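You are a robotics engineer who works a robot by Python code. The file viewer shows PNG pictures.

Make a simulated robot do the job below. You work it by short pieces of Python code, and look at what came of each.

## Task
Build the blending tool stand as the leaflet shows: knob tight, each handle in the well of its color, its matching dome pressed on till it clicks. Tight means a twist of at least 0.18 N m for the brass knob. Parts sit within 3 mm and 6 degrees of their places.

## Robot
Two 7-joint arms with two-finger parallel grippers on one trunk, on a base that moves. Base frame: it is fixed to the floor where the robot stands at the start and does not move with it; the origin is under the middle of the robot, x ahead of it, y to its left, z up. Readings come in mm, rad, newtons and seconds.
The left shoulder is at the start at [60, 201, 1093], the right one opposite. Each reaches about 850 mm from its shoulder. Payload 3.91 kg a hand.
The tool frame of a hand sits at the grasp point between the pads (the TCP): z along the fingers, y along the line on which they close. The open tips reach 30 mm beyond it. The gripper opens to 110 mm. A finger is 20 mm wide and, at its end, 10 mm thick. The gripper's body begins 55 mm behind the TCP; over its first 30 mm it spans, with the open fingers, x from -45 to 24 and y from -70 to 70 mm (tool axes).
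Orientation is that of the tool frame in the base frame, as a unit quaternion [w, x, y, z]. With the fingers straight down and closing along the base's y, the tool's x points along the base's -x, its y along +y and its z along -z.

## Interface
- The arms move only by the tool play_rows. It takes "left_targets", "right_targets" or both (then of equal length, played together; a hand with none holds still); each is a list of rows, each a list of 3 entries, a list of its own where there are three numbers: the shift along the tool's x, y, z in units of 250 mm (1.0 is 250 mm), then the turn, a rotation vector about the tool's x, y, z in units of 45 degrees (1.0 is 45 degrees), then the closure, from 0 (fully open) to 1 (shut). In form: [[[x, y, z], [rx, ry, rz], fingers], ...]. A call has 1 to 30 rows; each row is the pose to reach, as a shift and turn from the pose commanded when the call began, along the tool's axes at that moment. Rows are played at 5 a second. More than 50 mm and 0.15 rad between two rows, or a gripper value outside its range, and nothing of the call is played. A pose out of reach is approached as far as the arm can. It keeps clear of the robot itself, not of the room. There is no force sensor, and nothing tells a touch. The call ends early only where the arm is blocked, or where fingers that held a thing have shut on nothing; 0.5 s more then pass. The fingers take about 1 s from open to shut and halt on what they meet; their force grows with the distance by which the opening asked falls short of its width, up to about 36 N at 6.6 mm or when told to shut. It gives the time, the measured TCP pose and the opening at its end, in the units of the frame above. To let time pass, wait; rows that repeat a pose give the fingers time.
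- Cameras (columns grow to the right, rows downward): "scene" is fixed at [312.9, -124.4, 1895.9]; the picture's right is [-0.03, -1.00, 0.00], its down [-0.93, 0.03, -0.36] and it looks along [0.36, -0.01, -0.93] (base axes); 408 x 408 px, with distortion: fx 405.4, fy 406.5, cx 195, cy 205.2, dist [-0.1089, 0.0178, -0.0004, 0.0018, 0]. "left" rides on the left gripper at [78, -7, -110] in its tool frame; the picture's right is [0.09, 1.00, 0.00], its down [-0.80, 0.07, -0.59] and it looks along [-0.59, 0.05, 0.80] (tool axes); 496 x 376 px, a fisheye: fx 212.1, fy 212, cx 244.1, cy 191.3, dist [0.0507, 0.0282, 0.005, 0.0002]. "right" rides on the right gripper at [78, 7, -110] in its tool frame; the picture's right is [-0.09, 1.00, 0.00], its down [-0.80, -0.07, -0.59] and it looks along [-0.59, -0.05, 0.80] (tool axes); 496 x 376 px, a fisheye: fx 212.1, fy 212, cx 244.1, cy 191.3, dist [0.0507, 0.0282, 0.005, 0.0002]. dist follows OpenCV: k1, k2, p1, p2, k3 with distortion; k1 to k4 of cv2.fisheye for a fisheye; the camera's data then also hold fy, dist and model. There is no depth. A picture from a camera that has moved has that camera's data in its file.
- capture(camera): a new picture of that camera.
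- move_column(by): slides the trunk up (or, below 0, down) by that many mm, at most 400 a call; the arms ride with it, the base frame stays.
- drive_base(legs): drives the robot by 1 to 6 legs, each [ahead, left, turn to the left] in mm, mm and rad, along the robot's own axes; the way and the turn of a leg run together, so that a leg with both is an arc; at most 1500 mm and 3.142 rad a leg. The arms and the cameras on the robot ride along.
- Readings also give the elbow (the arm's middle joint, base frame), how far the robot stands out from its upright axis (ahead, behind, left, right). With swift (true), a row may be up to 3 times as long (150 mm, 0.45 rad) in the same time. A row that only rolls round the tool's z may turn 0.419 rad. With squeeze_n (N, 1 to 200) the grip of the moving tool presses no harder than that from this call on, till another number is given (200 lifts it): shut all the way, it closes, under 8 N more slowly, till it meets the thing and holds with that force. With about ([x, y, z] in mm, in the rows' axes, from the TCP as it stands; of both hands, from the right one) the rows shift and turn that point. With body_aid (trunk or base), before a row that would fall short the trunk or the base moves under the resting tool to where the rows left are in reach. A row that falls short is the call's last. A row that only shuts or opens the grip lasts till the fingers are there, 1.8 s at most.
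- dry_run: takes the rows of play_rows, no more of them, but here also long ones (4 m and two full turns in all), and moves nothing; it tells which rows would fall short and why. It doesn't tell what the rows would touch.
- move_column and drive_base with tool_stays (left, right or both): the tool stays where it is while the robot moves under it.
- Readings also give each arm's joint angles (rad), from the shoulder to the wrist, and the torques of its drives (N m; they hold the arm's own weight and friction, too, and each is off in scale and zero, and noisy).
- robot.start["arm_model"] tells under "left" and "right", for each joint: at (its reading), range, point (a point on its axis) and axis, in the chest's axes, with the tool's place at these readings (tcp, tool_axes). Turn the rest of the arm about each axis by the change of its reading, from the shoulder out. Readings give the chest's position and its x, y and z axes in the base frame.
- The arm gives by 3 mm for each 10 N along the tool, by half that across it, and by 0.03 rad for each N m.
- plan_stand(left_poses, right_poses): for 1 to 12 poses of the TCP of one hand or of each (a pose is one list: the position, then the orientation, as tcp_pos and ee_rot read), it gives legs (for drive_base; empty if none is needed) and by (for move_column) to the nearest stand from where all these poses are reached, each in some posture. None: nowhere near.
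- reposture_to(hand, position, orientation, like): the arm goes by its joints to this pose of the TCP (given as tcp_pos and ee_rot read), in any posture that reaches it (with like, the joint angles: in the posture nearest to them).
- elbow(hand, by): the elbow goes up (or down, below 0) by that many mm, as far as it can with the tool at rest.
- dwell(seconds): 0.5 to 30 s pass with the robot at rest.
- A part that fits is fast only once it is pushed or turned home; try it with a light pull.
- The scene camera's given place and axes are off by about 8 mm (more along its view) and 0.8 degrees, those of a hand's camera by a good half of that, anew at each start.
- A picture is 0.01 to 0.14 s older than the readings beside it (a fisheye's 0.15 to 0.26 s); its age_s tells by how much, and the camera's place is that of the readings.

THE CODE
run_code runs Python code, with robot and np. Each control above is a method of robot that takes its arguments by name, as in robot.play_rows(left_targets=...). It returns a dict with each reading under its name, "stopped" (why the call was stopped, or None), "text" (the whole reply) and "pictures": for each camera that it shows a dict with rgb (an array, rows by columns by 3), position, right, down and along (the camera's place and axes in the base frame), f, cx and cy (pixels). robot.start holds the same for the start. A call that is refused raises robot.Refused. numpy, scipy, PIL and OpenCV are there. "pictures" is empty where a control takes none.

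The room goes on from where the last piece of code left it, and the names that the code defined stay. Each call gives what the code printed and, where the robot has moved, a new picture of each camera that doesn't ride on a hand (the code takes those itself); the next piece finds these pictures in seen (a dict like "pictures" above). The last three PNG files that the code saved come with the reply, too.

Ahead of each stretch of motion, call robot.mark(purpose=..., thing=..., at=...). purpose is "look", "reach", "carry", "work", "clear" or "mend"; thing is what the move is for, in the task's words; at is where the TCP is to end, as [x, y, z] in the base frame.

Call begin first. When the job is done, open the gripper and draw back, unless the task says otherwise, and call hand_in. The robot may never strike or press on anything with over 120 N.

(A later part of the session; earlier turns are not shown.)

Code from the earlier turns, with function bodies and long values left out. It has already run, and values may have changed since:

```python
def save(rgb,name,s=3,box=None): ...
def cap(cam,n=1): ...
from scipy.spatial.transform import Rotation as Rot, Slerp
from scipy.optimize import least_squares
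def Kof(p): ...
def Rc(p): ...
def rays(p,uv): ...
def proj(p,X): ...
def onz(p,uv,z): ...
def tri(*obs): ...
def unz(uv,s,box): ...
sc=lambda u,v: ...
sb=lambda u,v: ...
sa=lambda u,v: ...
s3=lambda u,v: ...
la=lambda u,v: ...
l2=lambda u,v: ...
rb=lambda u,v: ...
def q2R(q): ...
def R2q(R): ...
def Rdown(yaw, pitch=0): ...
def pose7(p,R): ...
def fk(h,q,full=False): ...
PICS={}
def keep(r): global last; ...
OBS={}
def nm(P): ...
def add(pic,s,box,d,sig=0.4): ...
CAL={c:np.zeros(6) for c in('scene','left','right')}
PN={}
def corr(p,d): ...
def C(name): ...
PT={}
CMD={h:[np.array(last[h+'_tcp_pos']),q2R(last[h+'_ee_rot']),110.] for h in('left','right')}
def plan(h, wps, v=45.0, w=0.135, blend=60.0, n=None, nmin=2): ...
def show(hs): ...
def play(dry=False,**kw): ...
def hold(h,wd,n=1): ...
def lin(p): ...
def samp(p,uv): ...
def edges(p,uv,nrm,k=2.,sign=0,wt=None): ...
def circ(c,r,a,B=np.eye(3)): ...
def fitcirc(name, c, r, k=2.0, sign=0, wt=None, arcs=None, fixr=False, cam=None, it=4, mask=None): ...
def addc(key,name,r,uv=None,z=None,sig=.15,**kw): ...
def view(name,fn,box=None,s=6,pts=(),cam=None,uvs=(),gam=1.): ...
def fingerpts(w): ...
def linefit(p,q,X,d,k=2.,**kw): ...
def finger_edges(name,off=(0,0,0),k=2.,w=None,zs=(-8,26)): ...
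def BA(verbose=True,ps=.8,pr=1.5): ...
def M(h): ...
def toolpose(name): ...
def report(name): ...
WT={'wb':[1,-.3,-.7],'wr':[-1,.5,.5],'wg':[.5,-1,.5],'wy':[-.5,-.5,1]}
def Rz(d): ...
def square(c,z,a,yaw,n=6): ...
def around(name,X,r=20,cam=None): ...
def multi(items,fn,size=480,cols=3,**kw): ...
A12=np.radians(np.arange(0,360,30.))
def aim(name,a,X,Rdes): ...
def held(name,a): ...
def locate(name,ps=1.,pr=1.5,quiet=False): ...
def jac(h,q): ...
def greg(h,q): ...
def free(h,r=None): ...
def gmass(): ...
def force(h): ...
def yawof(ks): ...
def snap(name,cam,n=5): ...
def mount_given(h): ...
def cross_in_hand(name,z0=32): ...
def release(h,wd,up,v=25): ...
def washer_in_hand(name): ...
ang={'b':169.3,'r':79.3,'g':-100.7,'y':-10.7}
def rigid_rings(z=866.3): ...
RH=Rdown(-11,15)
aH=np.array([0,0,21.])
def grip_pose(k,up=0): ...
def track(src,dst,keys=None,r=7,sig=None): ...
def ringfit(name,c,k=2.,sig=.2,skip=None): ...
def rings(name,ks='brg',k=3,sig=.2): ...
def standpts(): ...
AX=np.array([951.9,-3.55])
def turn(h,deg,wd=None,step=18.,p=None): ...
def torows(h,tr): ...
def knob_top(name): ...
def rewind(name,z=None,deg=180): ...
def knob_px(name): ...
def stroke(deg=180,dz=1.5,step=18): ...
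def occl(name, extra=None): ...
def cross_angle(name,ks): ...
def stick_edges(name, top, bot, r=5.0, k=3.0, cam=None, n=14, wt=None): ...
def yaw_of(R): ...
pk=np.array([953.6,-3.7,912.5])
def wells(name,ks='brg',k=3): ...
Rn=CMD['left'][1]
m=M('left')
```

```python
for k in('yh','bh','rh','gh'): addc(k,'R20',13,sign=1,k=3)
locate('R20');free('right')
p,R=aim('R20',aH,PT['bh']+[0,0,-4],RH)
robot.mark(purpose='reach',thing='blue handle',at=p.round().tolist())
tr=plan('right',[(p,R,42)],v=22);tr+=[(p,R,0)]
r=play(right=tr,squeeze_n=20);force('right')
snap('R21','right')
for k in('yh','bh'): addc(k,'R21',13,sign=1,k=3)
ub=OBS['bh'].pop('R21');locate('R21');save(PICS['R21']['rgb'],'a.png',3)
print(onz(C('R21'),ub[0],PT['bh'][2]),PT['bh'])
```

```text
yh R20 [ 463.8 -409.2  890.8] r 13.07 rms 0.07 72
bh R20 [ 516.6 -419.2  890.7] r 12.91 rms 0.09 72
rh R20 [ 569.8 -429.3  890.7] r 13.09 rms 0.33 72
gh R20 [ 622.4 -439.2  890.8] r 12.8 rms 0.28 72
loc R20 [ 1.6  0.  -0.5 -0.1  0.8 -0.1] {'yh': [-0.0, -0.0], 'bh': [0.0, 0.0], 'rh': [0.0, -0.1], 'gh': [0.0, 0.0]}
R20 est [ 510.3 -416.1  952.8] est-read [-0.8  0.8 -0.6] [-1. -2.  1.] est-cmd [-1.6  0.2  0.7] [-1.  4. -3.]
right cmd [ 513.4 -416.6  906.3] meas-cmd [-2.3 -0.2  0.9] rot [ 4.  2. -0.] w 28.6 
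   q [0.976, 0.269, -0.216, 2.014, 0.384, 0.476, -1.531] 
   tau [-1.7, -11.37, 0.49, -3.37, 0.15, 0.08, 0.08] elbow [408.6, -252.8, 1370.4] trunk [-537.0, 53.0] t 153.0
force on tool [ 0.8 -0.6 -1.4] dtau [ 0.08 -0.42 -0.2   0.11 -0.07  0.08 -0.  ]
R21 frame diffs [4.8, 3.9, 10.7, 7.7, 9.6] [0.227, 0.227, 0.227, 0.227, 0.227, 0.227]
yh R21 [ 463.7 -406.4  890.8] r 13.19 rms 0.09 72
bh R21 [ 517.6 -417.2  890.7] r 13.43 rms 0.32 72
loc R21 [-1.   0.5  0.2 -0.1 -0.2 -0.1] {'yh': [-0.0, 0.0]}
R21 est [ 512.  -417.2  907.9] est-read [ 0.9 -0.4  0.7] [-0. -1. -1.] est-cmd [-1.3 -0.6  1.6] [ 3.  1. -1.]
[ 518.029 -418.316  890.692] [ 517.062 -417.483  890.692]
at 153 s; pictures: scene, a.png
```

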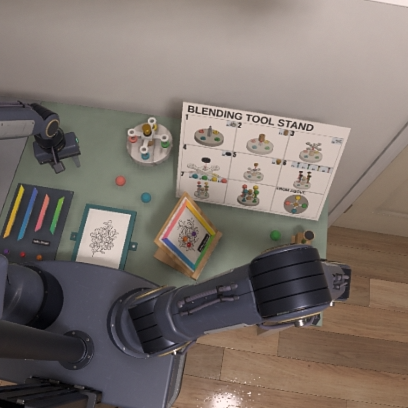

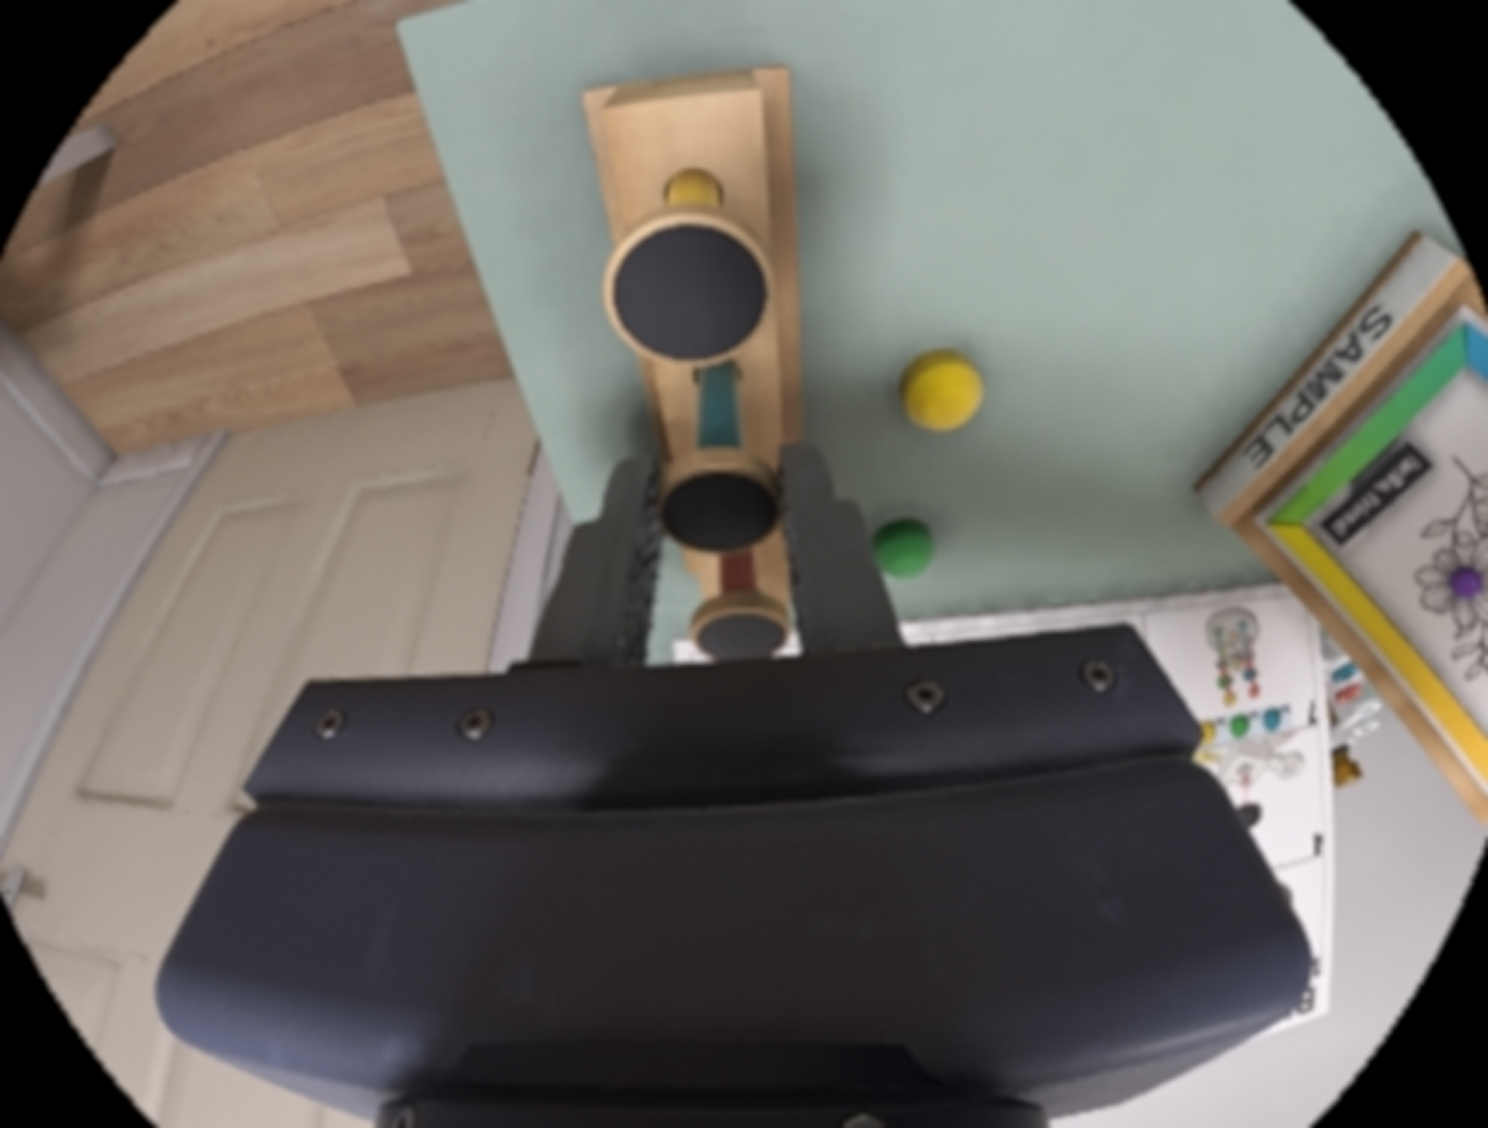

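```python
DZ=RH.T@np.array([0,0,-1.])   # down, in the tool frame
def carry_handle(c,Rt,zb=893,via=None):
    p0=CMD['right'][0].copy();R=Rz(yaw_of(Rt)-yaw_of(CMD['right'][1]))@CMD['right'][1]
    p=np.r_[PT['w'+c][:2],zb]-Rt@(aH+DZ*87)-np.array([-.8,1.8,0])
    tr=plan('right',[(p0+[0,0,50],None,None),(p0+[0,0,135],None,None),(via or (770,-145,1075),Rz((yaw_of(Rt)-yaw_of(CMD['right'][1]))*.6)@CMD['right'][1],None),(np.r_[p[:2],1062],R,None),(p,R,None)],blend=[1,70,80,45],v=[25,45,45,45,25])
    robot.mark(purpose='carry',thing=NAME[c]+' handle',at=(p-[0,0,zb-824]).round().tolist())
    play(right=tr);keep(robot.dwell(seconds=.5));free('right')
NAME=dict(b='blue',r='red',g='green',y='yellow')
carry_handle('b',RH)
snap('R22','right');snap('L42','left');snap('S5','scene')
save(PICS['R22']['rgb'],'a.png',3);view('L42','b.png',(0,100,170,300),6);view('R22','c.png',(170,85,320,215),9)
```

```text
right cmd [ 898.3    4.9 1000.3] meas-cmd [-2.5  0.3  0.2] rot [ 3. -0.  2.] w 28.6 
   q [-0.117, 0.796, 0.468, 1.539, -0.944, 0.995, 0.984] 
   tau [-5.18, -14.11, 4.08, -4.62, -0.08, -0.23, 0.06] elbow [616.8, -165.1, 1323.6] trunk [-537.0, 53.0] t 157.5
R22 frame diffs [10.8, 19.2, 16.5, 23.5, 9.9] [0.239, 0.239, 0.239, 0.239, 0.239, 0.239]
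L42 frame diffs [21.2, 6.4, 7.9, 3.2, 3.2] [0.218, 0.218, 0.218, 0.218, 0.218, 0.218]
S5 frame diffs [1.5, 1.5, 1.5, 1.5, 1.5] [0.023, 0.023, 0.023, 0.023, 0.023, 0.023]
at 158 s; pictures: scene, a.png, b.png, c.png
```

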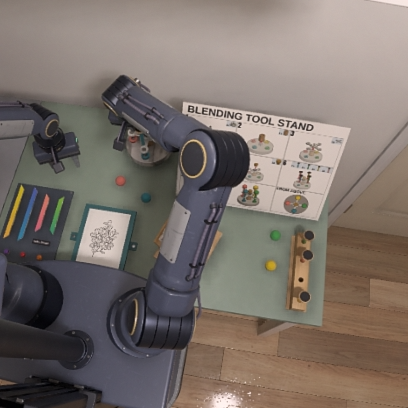

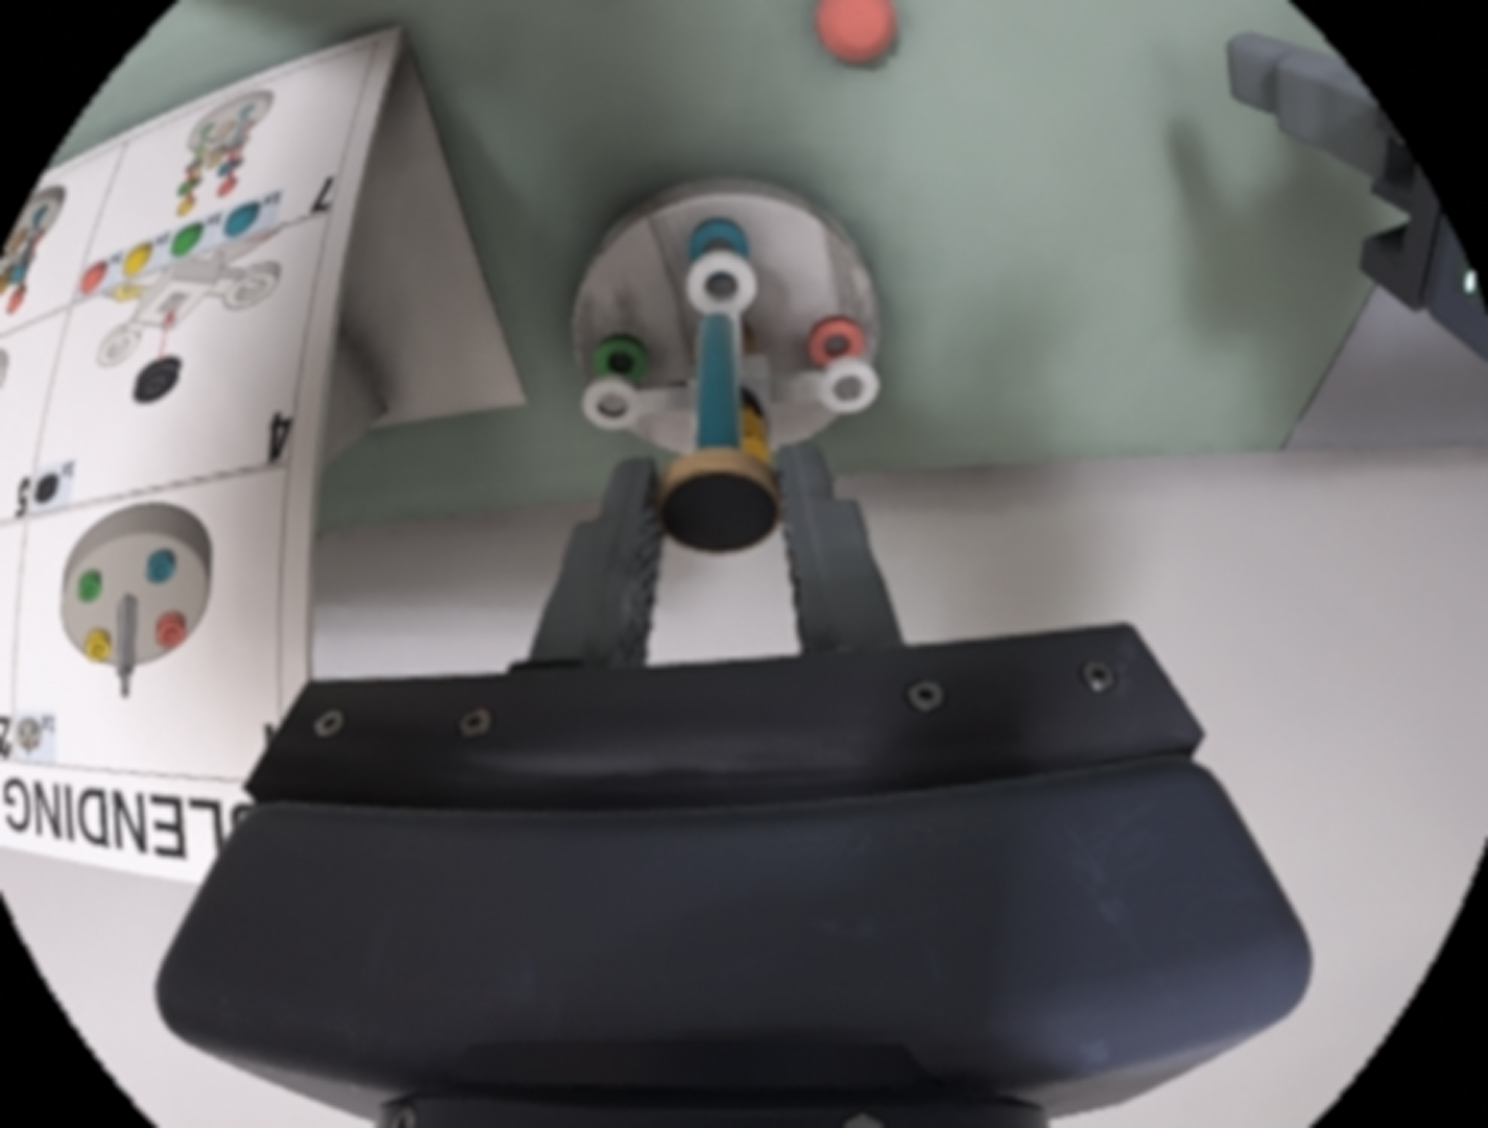

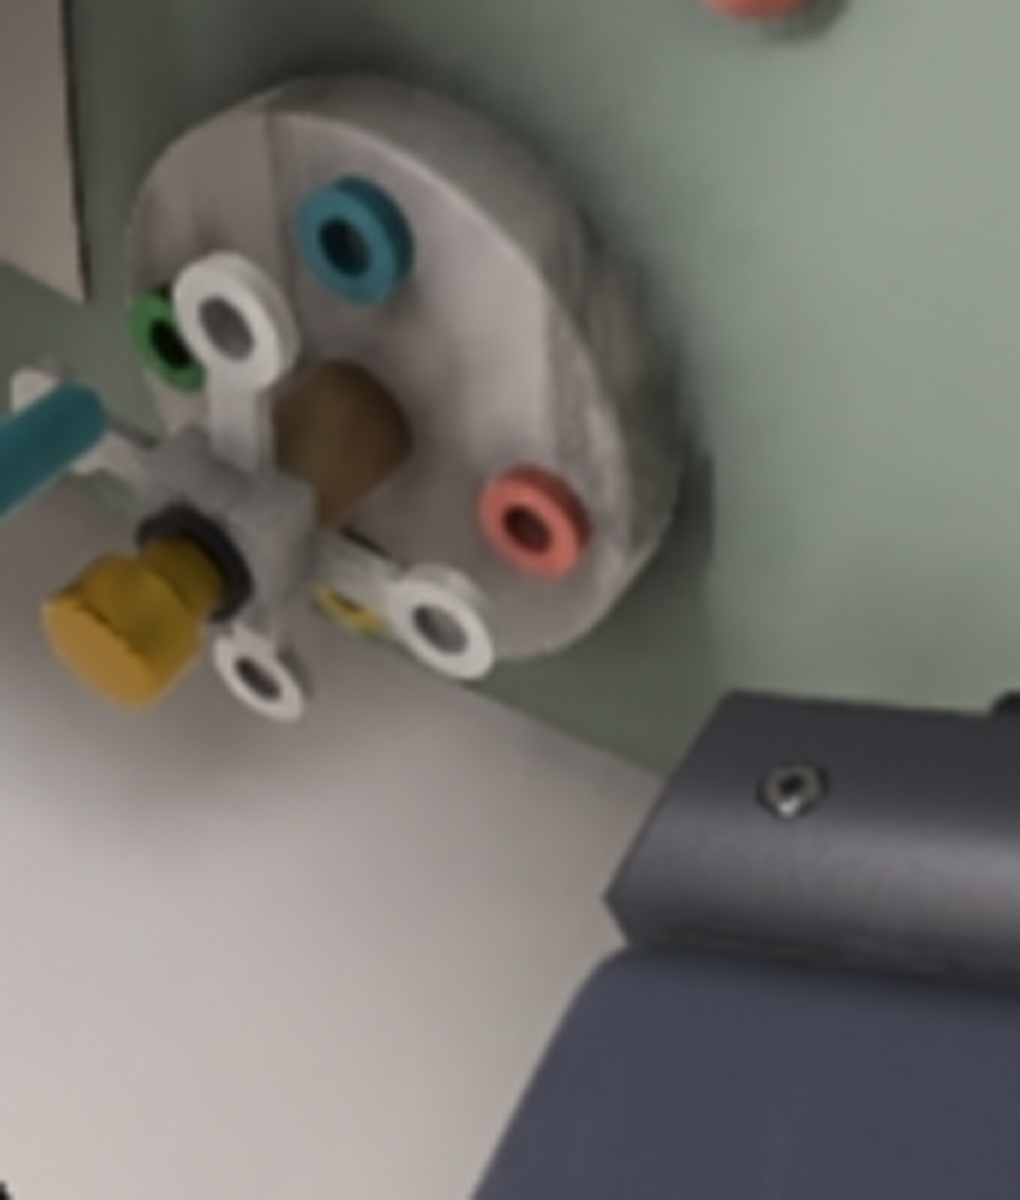

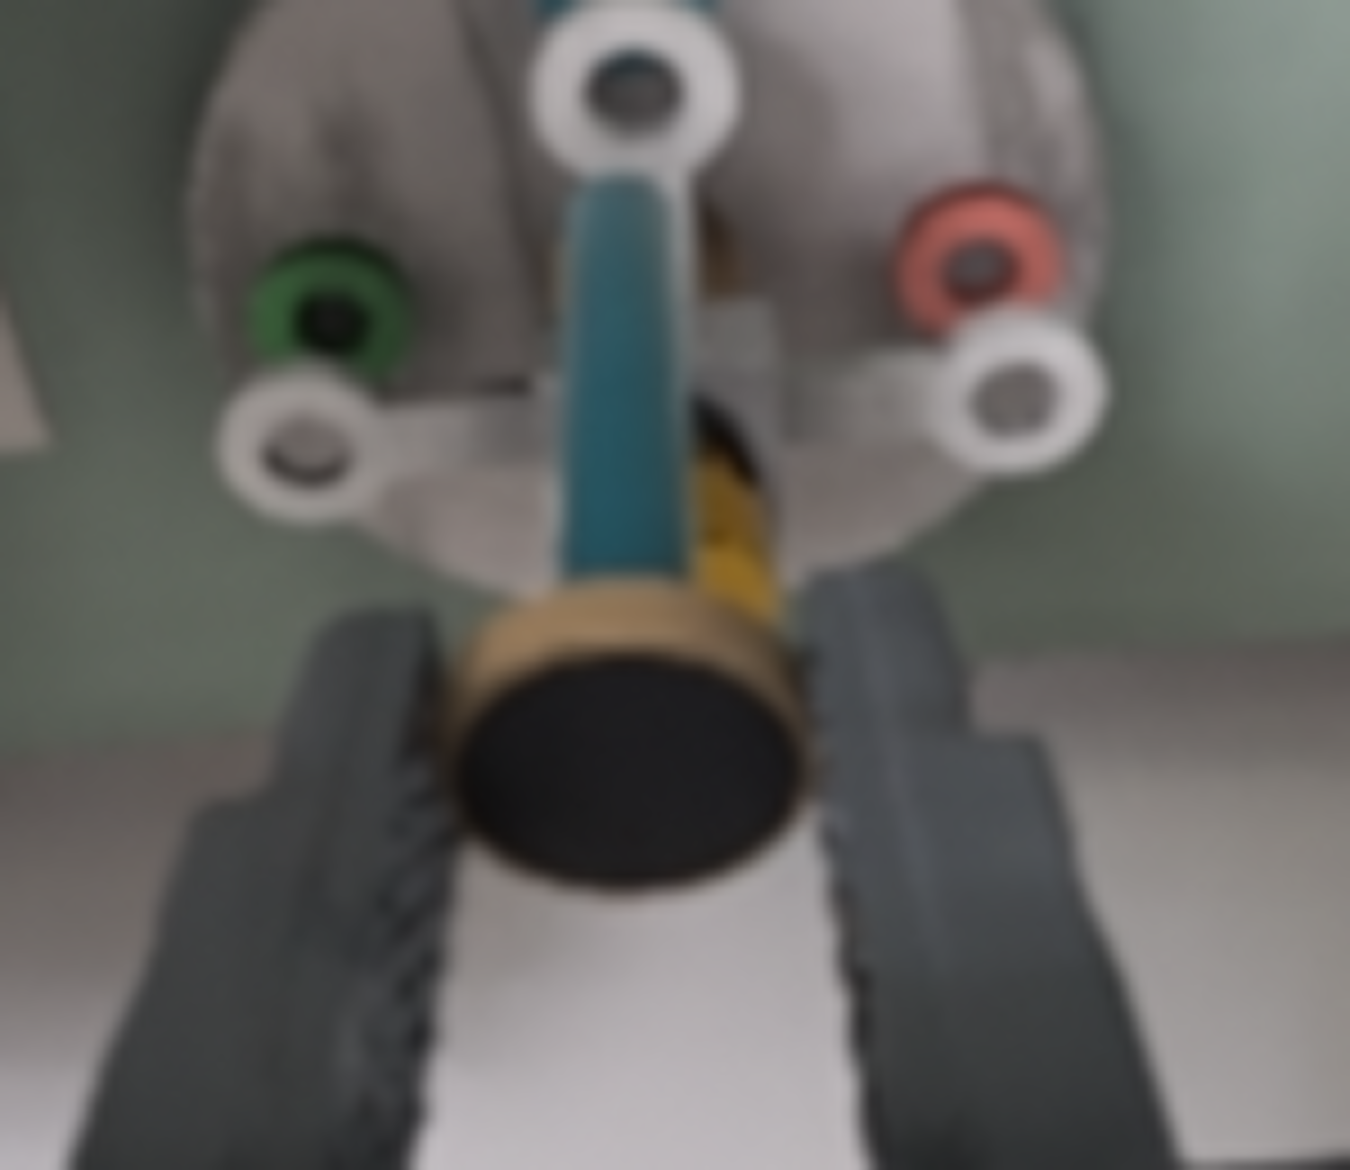

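```python
for c in 'brgy': OBS['r'+c]={}
def pose_stand(name,ws='brg',rs='brg',use_rings=True):
    wells(name,ws);locate(name,quiet=True);wells(name,ws,k=2);locate(name,quiet=True)
    rings(name,rs,k=2.5)
    if use_rings: locate(name)
add('R22',3,(0,0),dict(foot=(528,403,.6),fw=(157,380),f1b=(161,566),f1g=(90,585),f7g=(187,239)),.4);add('L42',6,(0,100),dict(foot=(86,304)),.6)
pose_stand('R22','brg','brg',False);pose_stand('L42','brg','bry',False);rings('L40','brg')
rigid_rings();locate('R22');locate('L42');locate('L40');rigid_rings()
print([(c,(PT['r'+c]-PT['w'+c])[:2].round(2)) for c in 'brgy'])
def fit_handle(rn,ln,c,zr=(912,955),zl=(903,920)):
    t,R=toolpose(rn);top0=t+R@(aH-DZ*4)
    ch,_,rms,_=fitcirc(rn,top0,13.2,sign=1,k=3);uh=proj(C(rn),ch)[0]
    x=np.r_[ch,0,0.]   # top centre, slope dx/dz, dy/dz
    ax=lambda x,z:np.c_[x[0]+x[3]*(z-x[2]),x[1]+x[4]*(z-x[2]),z]
    for it in range(3):
        obs=[]
        for n_,zz in((rn,zr),(ln,zl)):
            if n_ is None: continue
            zs=np.linspace(*zz,14);X=ax(x,zs);o=stick_edges(n_,X[0],X[-1],5.5,k=3 if it<2 else 2,wt=WT['w'+c]);q=C(n_)
            d=X[-1]-X[0];s=np.cross(X-q['position'],d);s/=np.linalg.norm(s,axis=1)[:,None];mid=o.mean(0);uv=proj(q,X)
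            ok=np.isfinite(mid)&(np.abs(o[1]-o[0]-10.8)<2)&(uv[:,0]>5)
            obs.append((zs[ok],(X+s*mid[:,None])[ok],s[ok]))
            if it==2: print(n_,'n',ok.sum(),'dia',np.nanmedian(o[1]-o[0]).round(2),'res',mid[ok].round(1))
        f=lambda y:np.concatenate([((ax(y,z)-X)*s).sum(1)/.4 for z,X,s in obs]+[(proj(C(rn),y[:3])[0]-uh)/.3,[(y[2]-top0[2])/.7],y[3:]/.012])
        x=least_squares(f,x,loss='soft_l1').x
    d=-np.r_[x[3:],1];d/=np.linalg.norm(d);print('top',x[:3].round(2),'slope mrad',(x[3:]*1e3).round(1),'at z900',ax(x,np.array([900.]))[0].round(2),'ring',PT['r'+c].round(2))
    return R.T@(x[:3]-t),R.T@d
hT,hD=fit_handle('R22','L42','b');print(hT,hD,DZ)
pm=[np.vstack([circ(held('R22',hT+hD*l),5.5,A12) for l in(85,)])]
multi([('R22',held('R22',hT+hD*85),20,pm),('L42',held('R22',hT+hD*85),20,pm)],'a.png',cols=2)
```

```text
wb R22 [903.4   6.6 828.6] r 12.55 rms 0.25 41
wr R22 [961.3  45.5 829.8] r 12.55 rms 0.24 51
wg R22 [941.1 -52.3 830.3] r 12.55 rms 0.21 55
R22 est [ 895.7    5.2 1000.5] est-read [ 0.   0.2 -0.1] [ 0. -2. -1.] est-cmd [-2.6  0.3  0.2] [ 4. -1.  2.]
wb R22 [903.2   6.5 828.6] r 12.55 rms 0.25 42
wr R22 [961.1  45.4 829.8] r 12.55 rms 0.26 53
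wg R22 [941.  -52.3 830.3] r 12.55 rms 0.21 55
R22 est [ 895.7    5.2 1000.5] est-read [ 0.   0.2 -0.1] [ 0. -2. -1.] est-cmd [-2.6  0.3  0.2] [ 4. -1.  2.]
rb R22 [902.46   7.09 865.56] bias -0.5 med 0.07 61 / 61
rr R22 [961.61  45.12 865.56] bias -0.42 med 0.14 69 / 69
rg R22 [940.96 -52.44 865.56] bias -0.19 med 0.14 70 / 70
wb L42 [904.9   4.8 828.6] r 12.55 rms 0.3 62
wr L42 [963.4  45.1 829.8] r 12.55 rms 0.35 69
wg L42 [943.4 -53.5 830.3] r 12.55 rms 0.18 37
L42 est [841.6 221.6 910.8] est-read [-0.5  0.6  0.1] [-1. -0.  0.] est-cmd [-3.4  1.6  0.8] [-2. -1. -3.]
wb L42 [903.1   5.6 828.6] r 12.55 rms 0.29 61
wr L42 [961.3  45.7 829.8] r 12.55 rms 0.32 69
wg L42 [941.5 -52.4 830.3] r 12.55 rms 0.18 35
L42 est [841.6 221.7 910.9] est-read [-0.5  0.7  0.2] [-1. -0.  0.] est-cmd [-3.4  1.7  0.9] [-3. -1. -3.]
rb L42 [901.15   8.99 865.56] bias -0.37 med 0.09 62 / 62
rr L42 [960.15  47.02 865.56] bias -0.21 med 0.09 62 / 62
ry L42 [998.54 -12.39 865.56] bias -0.16 med 0.08 76 / 76
rb L40 [902.83   6.01 865.56] bias 0.13 med 0.17 68 / 68
rr L40 [962.94  45.35 865.56] bias -0.42 med 0.23 62 / 62
rg L40 [941.46 -53.46 865.56] bias -0.31 med 0.15 68 / 77
rings [952.06  -3.95  -1.51 863.93]
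loc R22 [-0.3 -0.4  0.4  0.3  0.2 -0.7] {'wr': [0.4, -0.1], 'wg': [0.2, 1.0], 'wb': [-0.6, -0.0], 'fw': [0.1, -0.5], 'f1b': [0.2, 0.0], 'f1g': [-0.1, 0.3], 'f7g': [-0.2, 0.0], 'rb': [-0.1, 0.1], 'rr': [-0.1, 0.0], 'rg': [0.1, -0.3], 'foot': [-0.2, -0.2]}
R22 est [ 895.8    5.1 1000.3] est-read [ 0.1  0.1 -0.3] [ 0. -2. -1.] est-cmd [-2.6  0.2 -0. ] [ 4. -0.  2.]
loc L42 [-0.1 -1.   0.1  0.9  0.3  0.1] {'wr': [0.2, -0.4], 'wg': [0.0, 0.4], 'wb': [0.2, -0.4], 'rb': [-0.1, 0.2], 'rr': [-0.2, 0.0], 'ry': [0.1, -0.1], 'foot': [-0.3, 0.0]}
L42 est [841.9 221.4 911. ] est-read [-0.2  0.4  0.3] [-0. -0. -0.] est-cmd [-3.1  1.4  1. ] [-2. -0. -3.]
loc L40 [ 2.1 -2.7  3.1 -0.   1.3 -0.8] {'wr': [-0.3, -0.4], 'wg': [0.4, 0.7], 'wb': [-0.1, 0.6], 'rb': [0.3, -0.5], 'rr': [-0.2, 0.1], 'rg': [0.1, -0.1]}
L40 est [951.4  -3.  962.5] est-read [-0.8 -0.9 -4.2] [2. 0. 2.] est-cmd [-2.2  0.7 -2.5] [ 5. -0. -3.]
rings [952.    -3.91  -1.45 864.05]
[('b', array([0.21, 0.96])), ('r', array([ 1.66, -0.75])), ('g', array([-0.98, -0.1 ])), ('y', array([-0.06, -1.49]))]
R22 n 14 dia 10.78 res [-0.5 -0.1 -0.   0.3  0.4  0.2  0.1  0.2  0.  -0.2 -0.2 -0.3 -0.3 -0.3]
L42 n 3 dia 11.24 res [-0. -0. -0.]
top [901.13   4.22 983.95] slope mrad [-3.6 -7.7] at z900 [901.44   4.87 900.  ] ring [903.07   6.62 864.05]
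[-0.966  0.108 17.189] [0.26  0.003 0.966] [0.259 0.    0.966]
at 158 s; pictures: a.png
```

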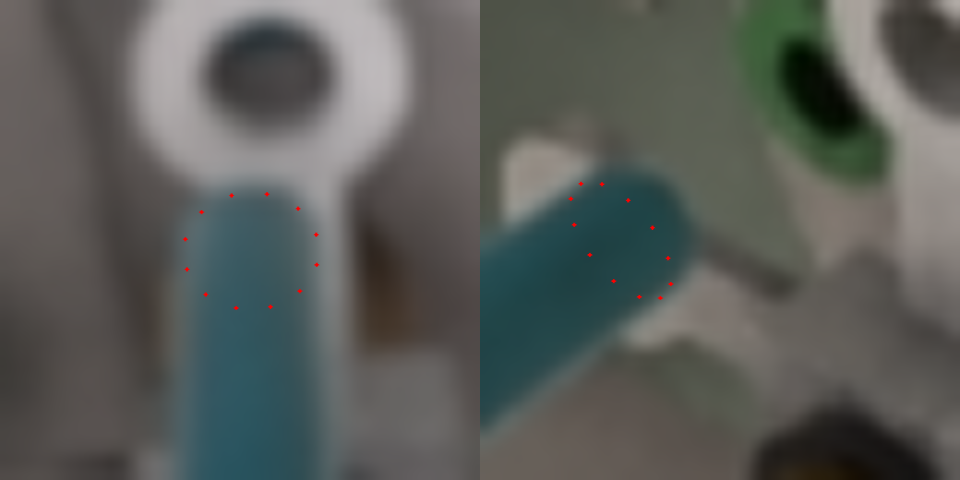

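```python
ST=np.r_[AX,-1.,-1.45,864.8]
WZ={c:PT['w'+c][2] for c in 'brgy'}
def stand_model(x):
    u=lambda a:np.array([np.cos(np.radians(a)),np.sin(np.radians(a))]);o={}
    for c in 'brgy': o['w'+c]=np.r_[x[:2]+50*u(ang[c]+x[2]),829.6];o['r'+c]=np.r_[x[:2]+50*u(ang[c]+x[3]),x[4]]
    return o
def fit_stand(names):
    global ST,AX
    sc_=np.array([1,1,1,1e-3,1e-3,1e-3])
    def f(x):
        P={**PT,**stand_model(x[:5])};res=[(x[:5]-ST)/[1,1,2,2,1]]
        for i,n_ in enumerate(names):
            d=x[5+6*i:11+6*i];ks=[k for k in OBS if n_ in OBS[k] and k in P];q=corr(PICS[n_],CAL[PICS[n_]['cam']]+d*sc_)
            res+=[((proj(q,[P[k] for k in ks])-[OBS[k][n_][0] for k in ks])/np.array([OBS[k][n_][1] for k in ks])[:,None]).ravel(),d/[1,1,1,1.5,1.5,1.5]]
        return np.concatenate(res)
    s=least_squares(f,np.r_[ST,np.concatenate([PN.get(n_,np.zeros(6))/sc_ for n_ in names])],loss='soft_l1',f_scale=1.5)
    ST=s.x[:5];AX=ST[:2].copy();PT.update(stand_model(ST))
    for i,n_ in enumerate(names): PN[n_]=s.x[5+6*i:11+6*i]*sc_
    print('stand',ST.round(2),'sd',np.sqrt(np.diag(np.linalg.inv(s.jac.T@s.jac)))[:5].round(2),'rms',np.sqrt((s.fun**2).mean()).round(2))
add('L40',7,(150,50),dict(foot=(553,978)),.6)
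fit_stand(['L40','R22','L42']);locate('R22');locate('L42')
hT,hD=fit_handle('R22','L42','b',zl=(900,908));print(hT,hD,DZ)
for n_ in('S0','S4'): print(n_,[fitcirc(n_,PT['w'+c],13.3,wt=WT['w'+c],k=1.5,arcs=[(120,260)],fixr=True)[0][:2].round(1) for c in 'brg'])
```

```text
stand [951.65  -3.8   -0.89  -1.48 864.63] sd [0.33 0.4  0.18 0.14 0.26] rms 0.87
loc R22 [-0.2 -0.3  0.4  0.2 -0.1 -0.4] {'wr': [0.0, 0.3], 'wg': [0.0, 0.2], 'wb': [-0.2, -0.0], 'fw': [0.1, -0.5], 'f1b': [0.3, 0.0], 'f1g': [-0.0, 0.4], 'f7g': [-0.2, 0.0], 'rb': [-0.1, -0.0], 'rr': [0.1, -0.0], 'rg': [0.1, -0.3], 'foot': [-0.2, -0.2]}
R22 est [ 895.8    5.1 1000.3] est-read [ 0.1  0.1 -0.3] [ 0. -2. -1.] est-cmd [-2.5  0.2  0. ] [ 4. -1.  1.]
loc L42 [-0.1 -0.8 -0.3  0.5  0.5  1.2] {'wr': [0.2, -0.2], 'wg': [0.5, -0.4], 'wb': [0.2, -0.1], 'rb': [-0.2, 0.2], 'rr': [-0.2, 0.1], 'ry': [0.0, 0.0], 'foot': [-0.1, 0.1]}
L42 est [841.9 221.4 911.5] est-read [-0.2  0.4  0.8] [ 1. -0. -1.] est-cmd [-3.1  1.4  1.5] [-1. -0. -4.]
R22 n 14 dia 10.71 res [-0.5 -0.  -0.1  0.2  0.4  0.2  0.2  0.1  0.  -0.2 -0.2 -0.2 -0.3 -0.3]
L42 n 12 dia 11.03 res [-0.  0.  0.  0. -0. -0. -0. -0. -0.  0.  0.  0.]
top [901.05   4.26 984.08] slope mrad [-1.3 -8.4] at z900 [901.16   4.96 900.  ] ring [902.78   6.75 864.63]
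[-0.878  0.122 17.063] [0.263 0.003 0.965] [0.259 0.    0.966]
S0 [array([902.1,   5.7]), array([960.3,  45.6]), array([941.9, -52.7])]
S4 [array([901.9,   6.8]), array([960.8,  45.6]), array([940.9, -52.5])]
at 158 s; pictures: none, as the robot has not moved
```

```python
HL=89.
def upright(name,d):
    t,R=toolpose(name);v=R@d;ax_=np.cross(v,[0,0,-1.]);return Rot.from_rotvec(ax_).as_matrix()@R
def through_ring(name,c,hT,hD,z=840):
    Rd=upright(name,hD);X=(PT['r'+c][:2]*.65+PT['w'+c][:2]*.35);p,R=aim(name,hT+hD*HL,np.r_[X,z],Rd)
    play(right=plan('right',[(p+[0,0,875-z],R,None),(p+[0,0,858-z],R,None),(p,R,None)],v=[10,6,10],blend=2));return force('right'),Rd
F,Rd=through_ring('R22','b',hT,hD)
snap('R23','right');snap('L43','left');pose_stand('R23','rg','rg');print(held('R23',hT+hD*HL),PT['wb'])
view('R23','a.png',(160,55,340,215),7);view('L43','b.png',(0,100,170,300),6)
```

```text
right cmd [900.    7.3 945.2] meas-cmd [-0.7 -0.6  0.3] rot [ 2. -1. -1.] w 28.6 
   q [-0.117, 0.892, 0.414, 1.566, -1.037, 0.895, 1.066] 
   tau [-5.8, -13.8, 4.35, -4.58, -0.1, -0.2, 0.07] elbow [641.9, -157.2, 1304.5] trunk [-537.0, 53.0] t 160.3
force on tool [-0.7 -0.5  0.7] dtau [-0.03  0.53  0.18 -0.11 -0.03 -0.1   0.01]
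R23 frame diffs [9.8, 16.3, 8.0, 6.2, 2.8] [0.239, 0.239, 0.239, 0.239, 0.239, 0.239]
L43 frame diffs [24.2, 4.6, 5.4, 4.8, 17.6] [0.218, 0.218, 0.218, 0.218, 0.218, 0.218]
wr R23 [962.5  44.7 829.6] r 12.55 rms 0.69 63
wg R23 [942.9 -53.8 829.6] r 12.55 rms 0.25 52
R23 est [899.1   7.9 944.4] est-read [-0.2  1.2 -1.1] [-1.  1.  1.] est-cmd [-0.9  0.5 -0.8] [1. 0. 1.]
wr R23 [962.   45.2 829.6] r 12.55 rms 0.62 62
wg R23 [942.  -53.  829.6] r 12.55 rms 0.25 54
R23 est [899.    7.9 944.3] est-read [-0.3  1.2 -1.2] [-1.  1.  2.] est-cmd [-1.1  0.6 -0.9] [1. 1. 1.]
rr R23 [962.5   44.8  864.63] bias -0.36 med 0.13 61 / 68
rg R23 [941.45 -52.71 864.63] bias -0.42 med 0.09 50 / 70
loc R23 [ 0.3 -1.2 -0.4  0.3  0.1  0.2] {'wr': [-0.1, 0.2], 'wg': [0.1, 0.0], 'rr': [0.1, -0.1], 'rg': [-0.1, -0.1]}
R23 est [898.6   8.1 944.4] est-read [-0.7  1.4 -1.1] [-1.  1.  2.] est-cmd [-1.4  0.7 -0.8] [1. 0. 1.]
[903.777   6.8   839.144] [902.672   6.247 829.6  ]
at 160 s; pictures: scene, a.png, b.png
```

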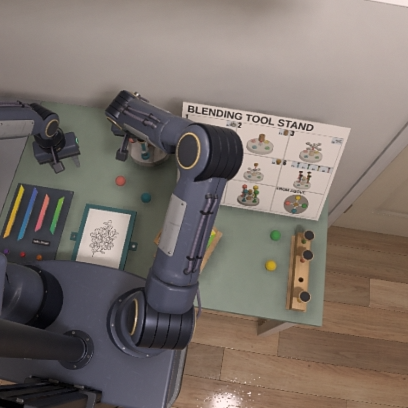

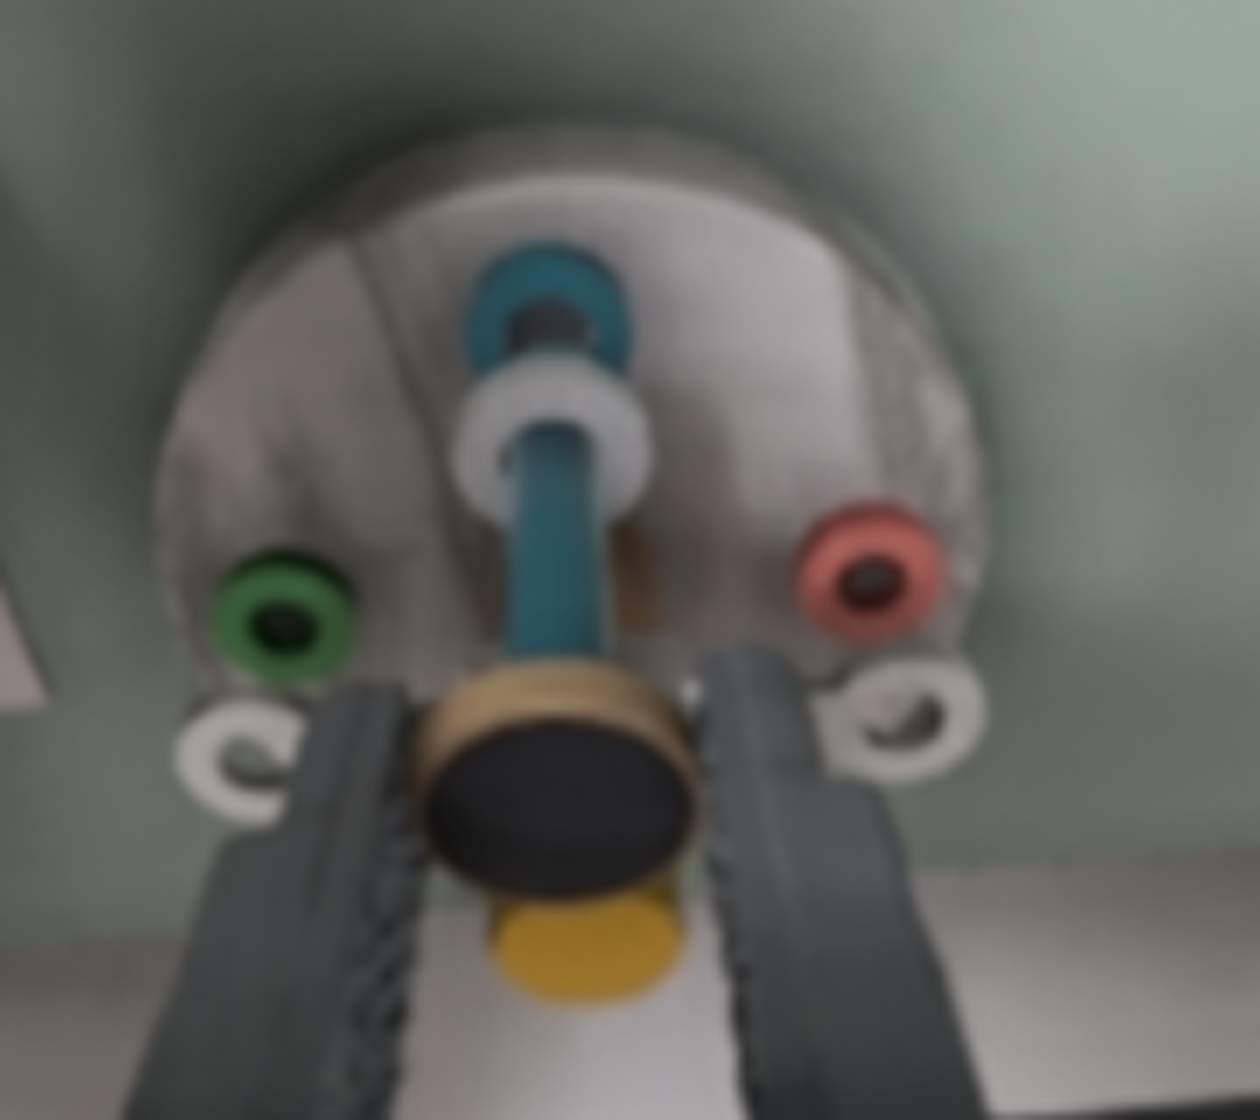

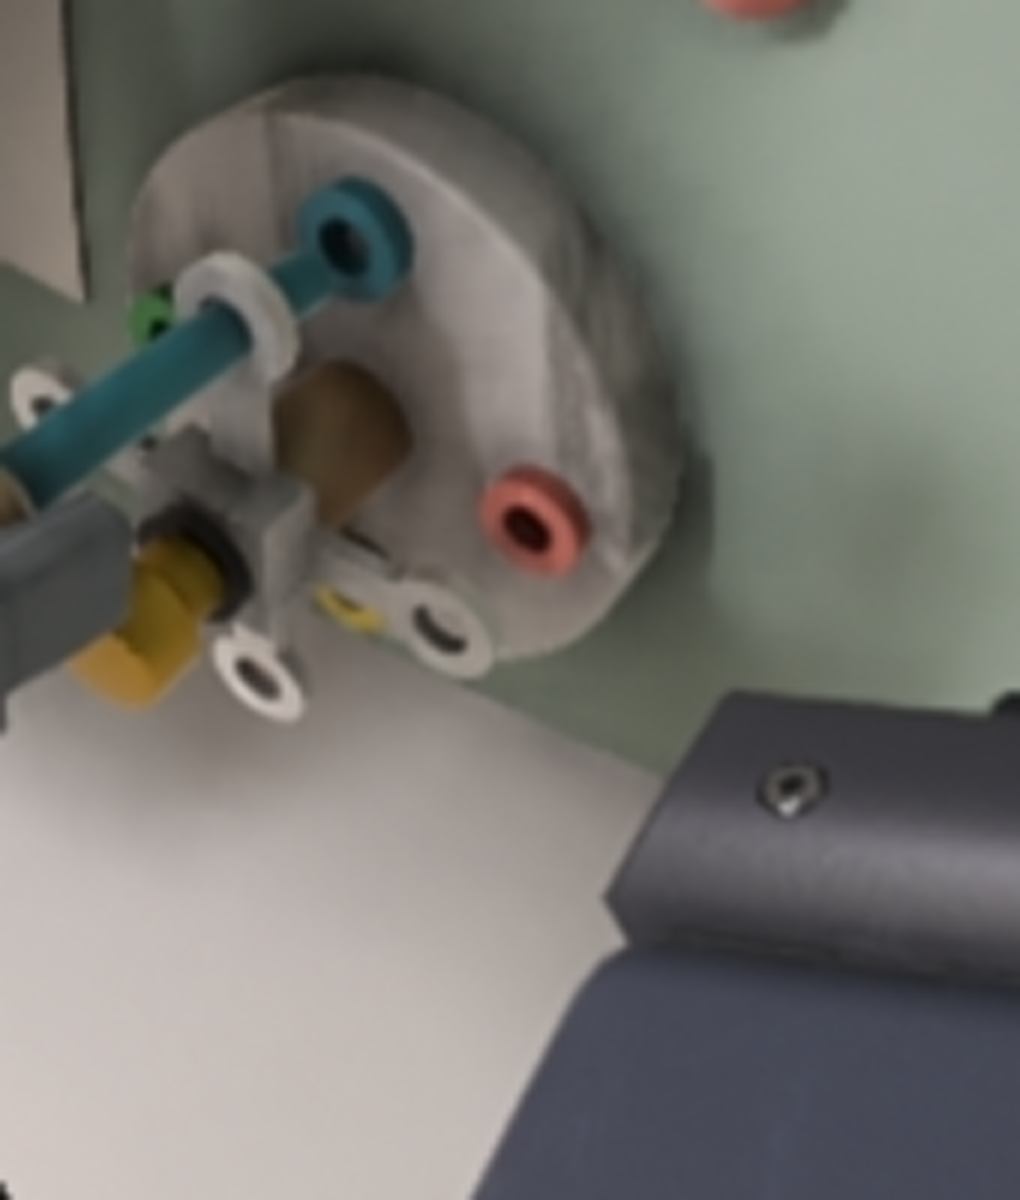

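```python
PN['L43']=PN['L42'].copy();pose_stand('L43','r','y');addc('wb','R23',12.55,wt=WT['wb'],k=2,arcs=[(100,240)],fixr=True,sig=.25);locate('R23')
hT2,hD2=fit_handle('R23','L43','b',zr=(872,900),zl=(875,905));print(hT2,hD2)
def into_well(name,c,hT,hD,Rd,z=821.8):
    X=(PT['r'+c][:2]*.3+PT['w'+c][:2]*.7);p,R=aim(name,hT+hD*HL,np.r_[X,z],Rd);free('right');print(p-CMD['right'][0])
    play(right=plan('right',[(p+[0,0,835-z],R,None),(p,R,None)],v=5,blend=1));return force('right')
into_well('R23','b',hT2,hD2,Rd)
snap('R24','right');snap('L44','left');pose_stand('R24','rg','');print(held('R24',hT2+hD2*HL),PT['wb'])
view('R24','a.png',(160,55,340,215),7);view('L44','b.png',(0,100,170,300),6)
```

```text
wr L43 [962.3  44.9 829.6] r 12.55 rms 0.32 68
L43 est [841.9 221.4 911. ] est-read [-0.2  0.5  0.2] [-0. -1. -0.] est-cmd [-3.1  1.4  1. ] [-2. -1. -4.]
wr L43 [961.8  45.2 829.6] r 12.55 rms 0.31 68
L43 est [841.9 221.4 911. ] est-read [-0.2  0.5  0.2] [-0. -1. -0.] est-cmd [-3.1  1.4  1. ] [-2. -1. -4.]
ry L43 [1000.16  -13.98  864.63] bias -0.19 med 0.05 77 / 77
loc L43 [ 0.1 -1.1 -0.2  0.5 -0.1  0.4] {'wr': [0.1, -0.1], 'ry': [-0.0, 0.0]}
L43 est [841.8 221.5 911.2] est-read [-0.3  0.6  0.4] [-0. -1. -0.] est-cmd [-3.2  1.5  1.2] [-2. -1. -4.]
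wb R23 [902.1   6.5 829.6] r 12.55 rms 0.58 35
loc R23 [ 0.3 -1.2 -0.1  0.3  0.1  0.1] {'wr': [-0.0, 0.1], 'wg': [0.0, -0.0], 'wb': [-0.0, 0.4], 'rr': [0.2, -0.2], 'rg': [-0.1, -0.1]}
R23 est [898.9   8.  944.2] est-read [-0.4  1.3 -1.3] [-1.  1.  2.] est-cmd [-1.2  0.6 -1. ] [1. 0. 1.]
R23 n 14 dia 11.03 res [ 0.4  0.3 -0.  -0.2 -0.2 -0.2 -0.  -0.1 -0.1 -0.1 -0.  -0.1 -0.1 -0. ]
L43 n 14 dia 11.29 res [ 0.   0.1  0.   0.   0.  -0.   0.  -0.1 -0.   0.  -0.   0.1  0.1 -0. ]
top [903.24   7.11 928.63] slope mrad [ 5.5 -3.1] at z900 [903.09   7.2  900.  ] ring [902.78   6.75 864.63]
[-0.212  0.068 16.206] [0.268 0.008 0.963]
[ -0.164  -1.319 -17.832]
right cmd [899.9   6.  927.4] meas-cmd [-0.6  1.3  2.7] rot [3. 2. 1.] w 28.6 
   q [-0.115, 0.916, 0.393, 1.574, -1.058, 0.857, 1.084] 
   tau [-5.42, -12.24, 2.73, -3.81, -0.13, 0.1, 0.11] elbow [648.8, -154.4, 1297.4] trunk [-537.0, 53.0] t 161.5
force on tool [-0.3  1.2  4. ] dtau [ 0.42  1.67 -1.59  0.63 -0.04  0.3   0.04]
R24 frame diffs [27.9, 15.6, 8.6, 23.3, 25.9] [0.219, 0.219, 0.219, 0.219, 0.219, 0.219]
L44 frame diffs [6.9, 13.5, 5.7, 14.7, 14.9] [0.232, 0.232, 0.232, 0.232, 0.232, 0.232]
wr R24 [962.7  45.1 829.6] r 12.55 rms 0.68 47
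wg R24 [942.8 -53.  829.6] r 12.55 rms 0.22 42
R24 est [898.8   6.2 929.6] est-read [-0.5 -1.1 -0.5] [-0. -3.  1.] est-cmd [-1.1  0.1  2.2] [ 3. -1.  3.]
wr R24 [962.2  45.  829.6] r 12.55 rms 0.39 39
wg R24 [941.7 -52.7 829.6] r 12.55 rms 0.22 42
R24 est [898.5   6.2 929.5] est-read [-0.8 -1.1 -0.6] [-1. -3.  2.] est-cmd [-1.3  0.2  2.2] [ 2. -1.  3.]
loc R24 [-0.1 -0.8 -0.6  0.4  0.  -0.4] {'wr': [0.1, -0.2], 'wg': [-0.1, 0.1]}
R24 est [898.5   6.2 929.5] est-read [-0.8 -1.1 -0.6] [-1. -3.  2.] est-cmd [-1.3  0.2  2.2] [ 2. -1.  3.]
[902.687   6.132 824.961] [902.672   6.247 829.6  ]
at 162 s; pictures: scene, a.png, b.png
```

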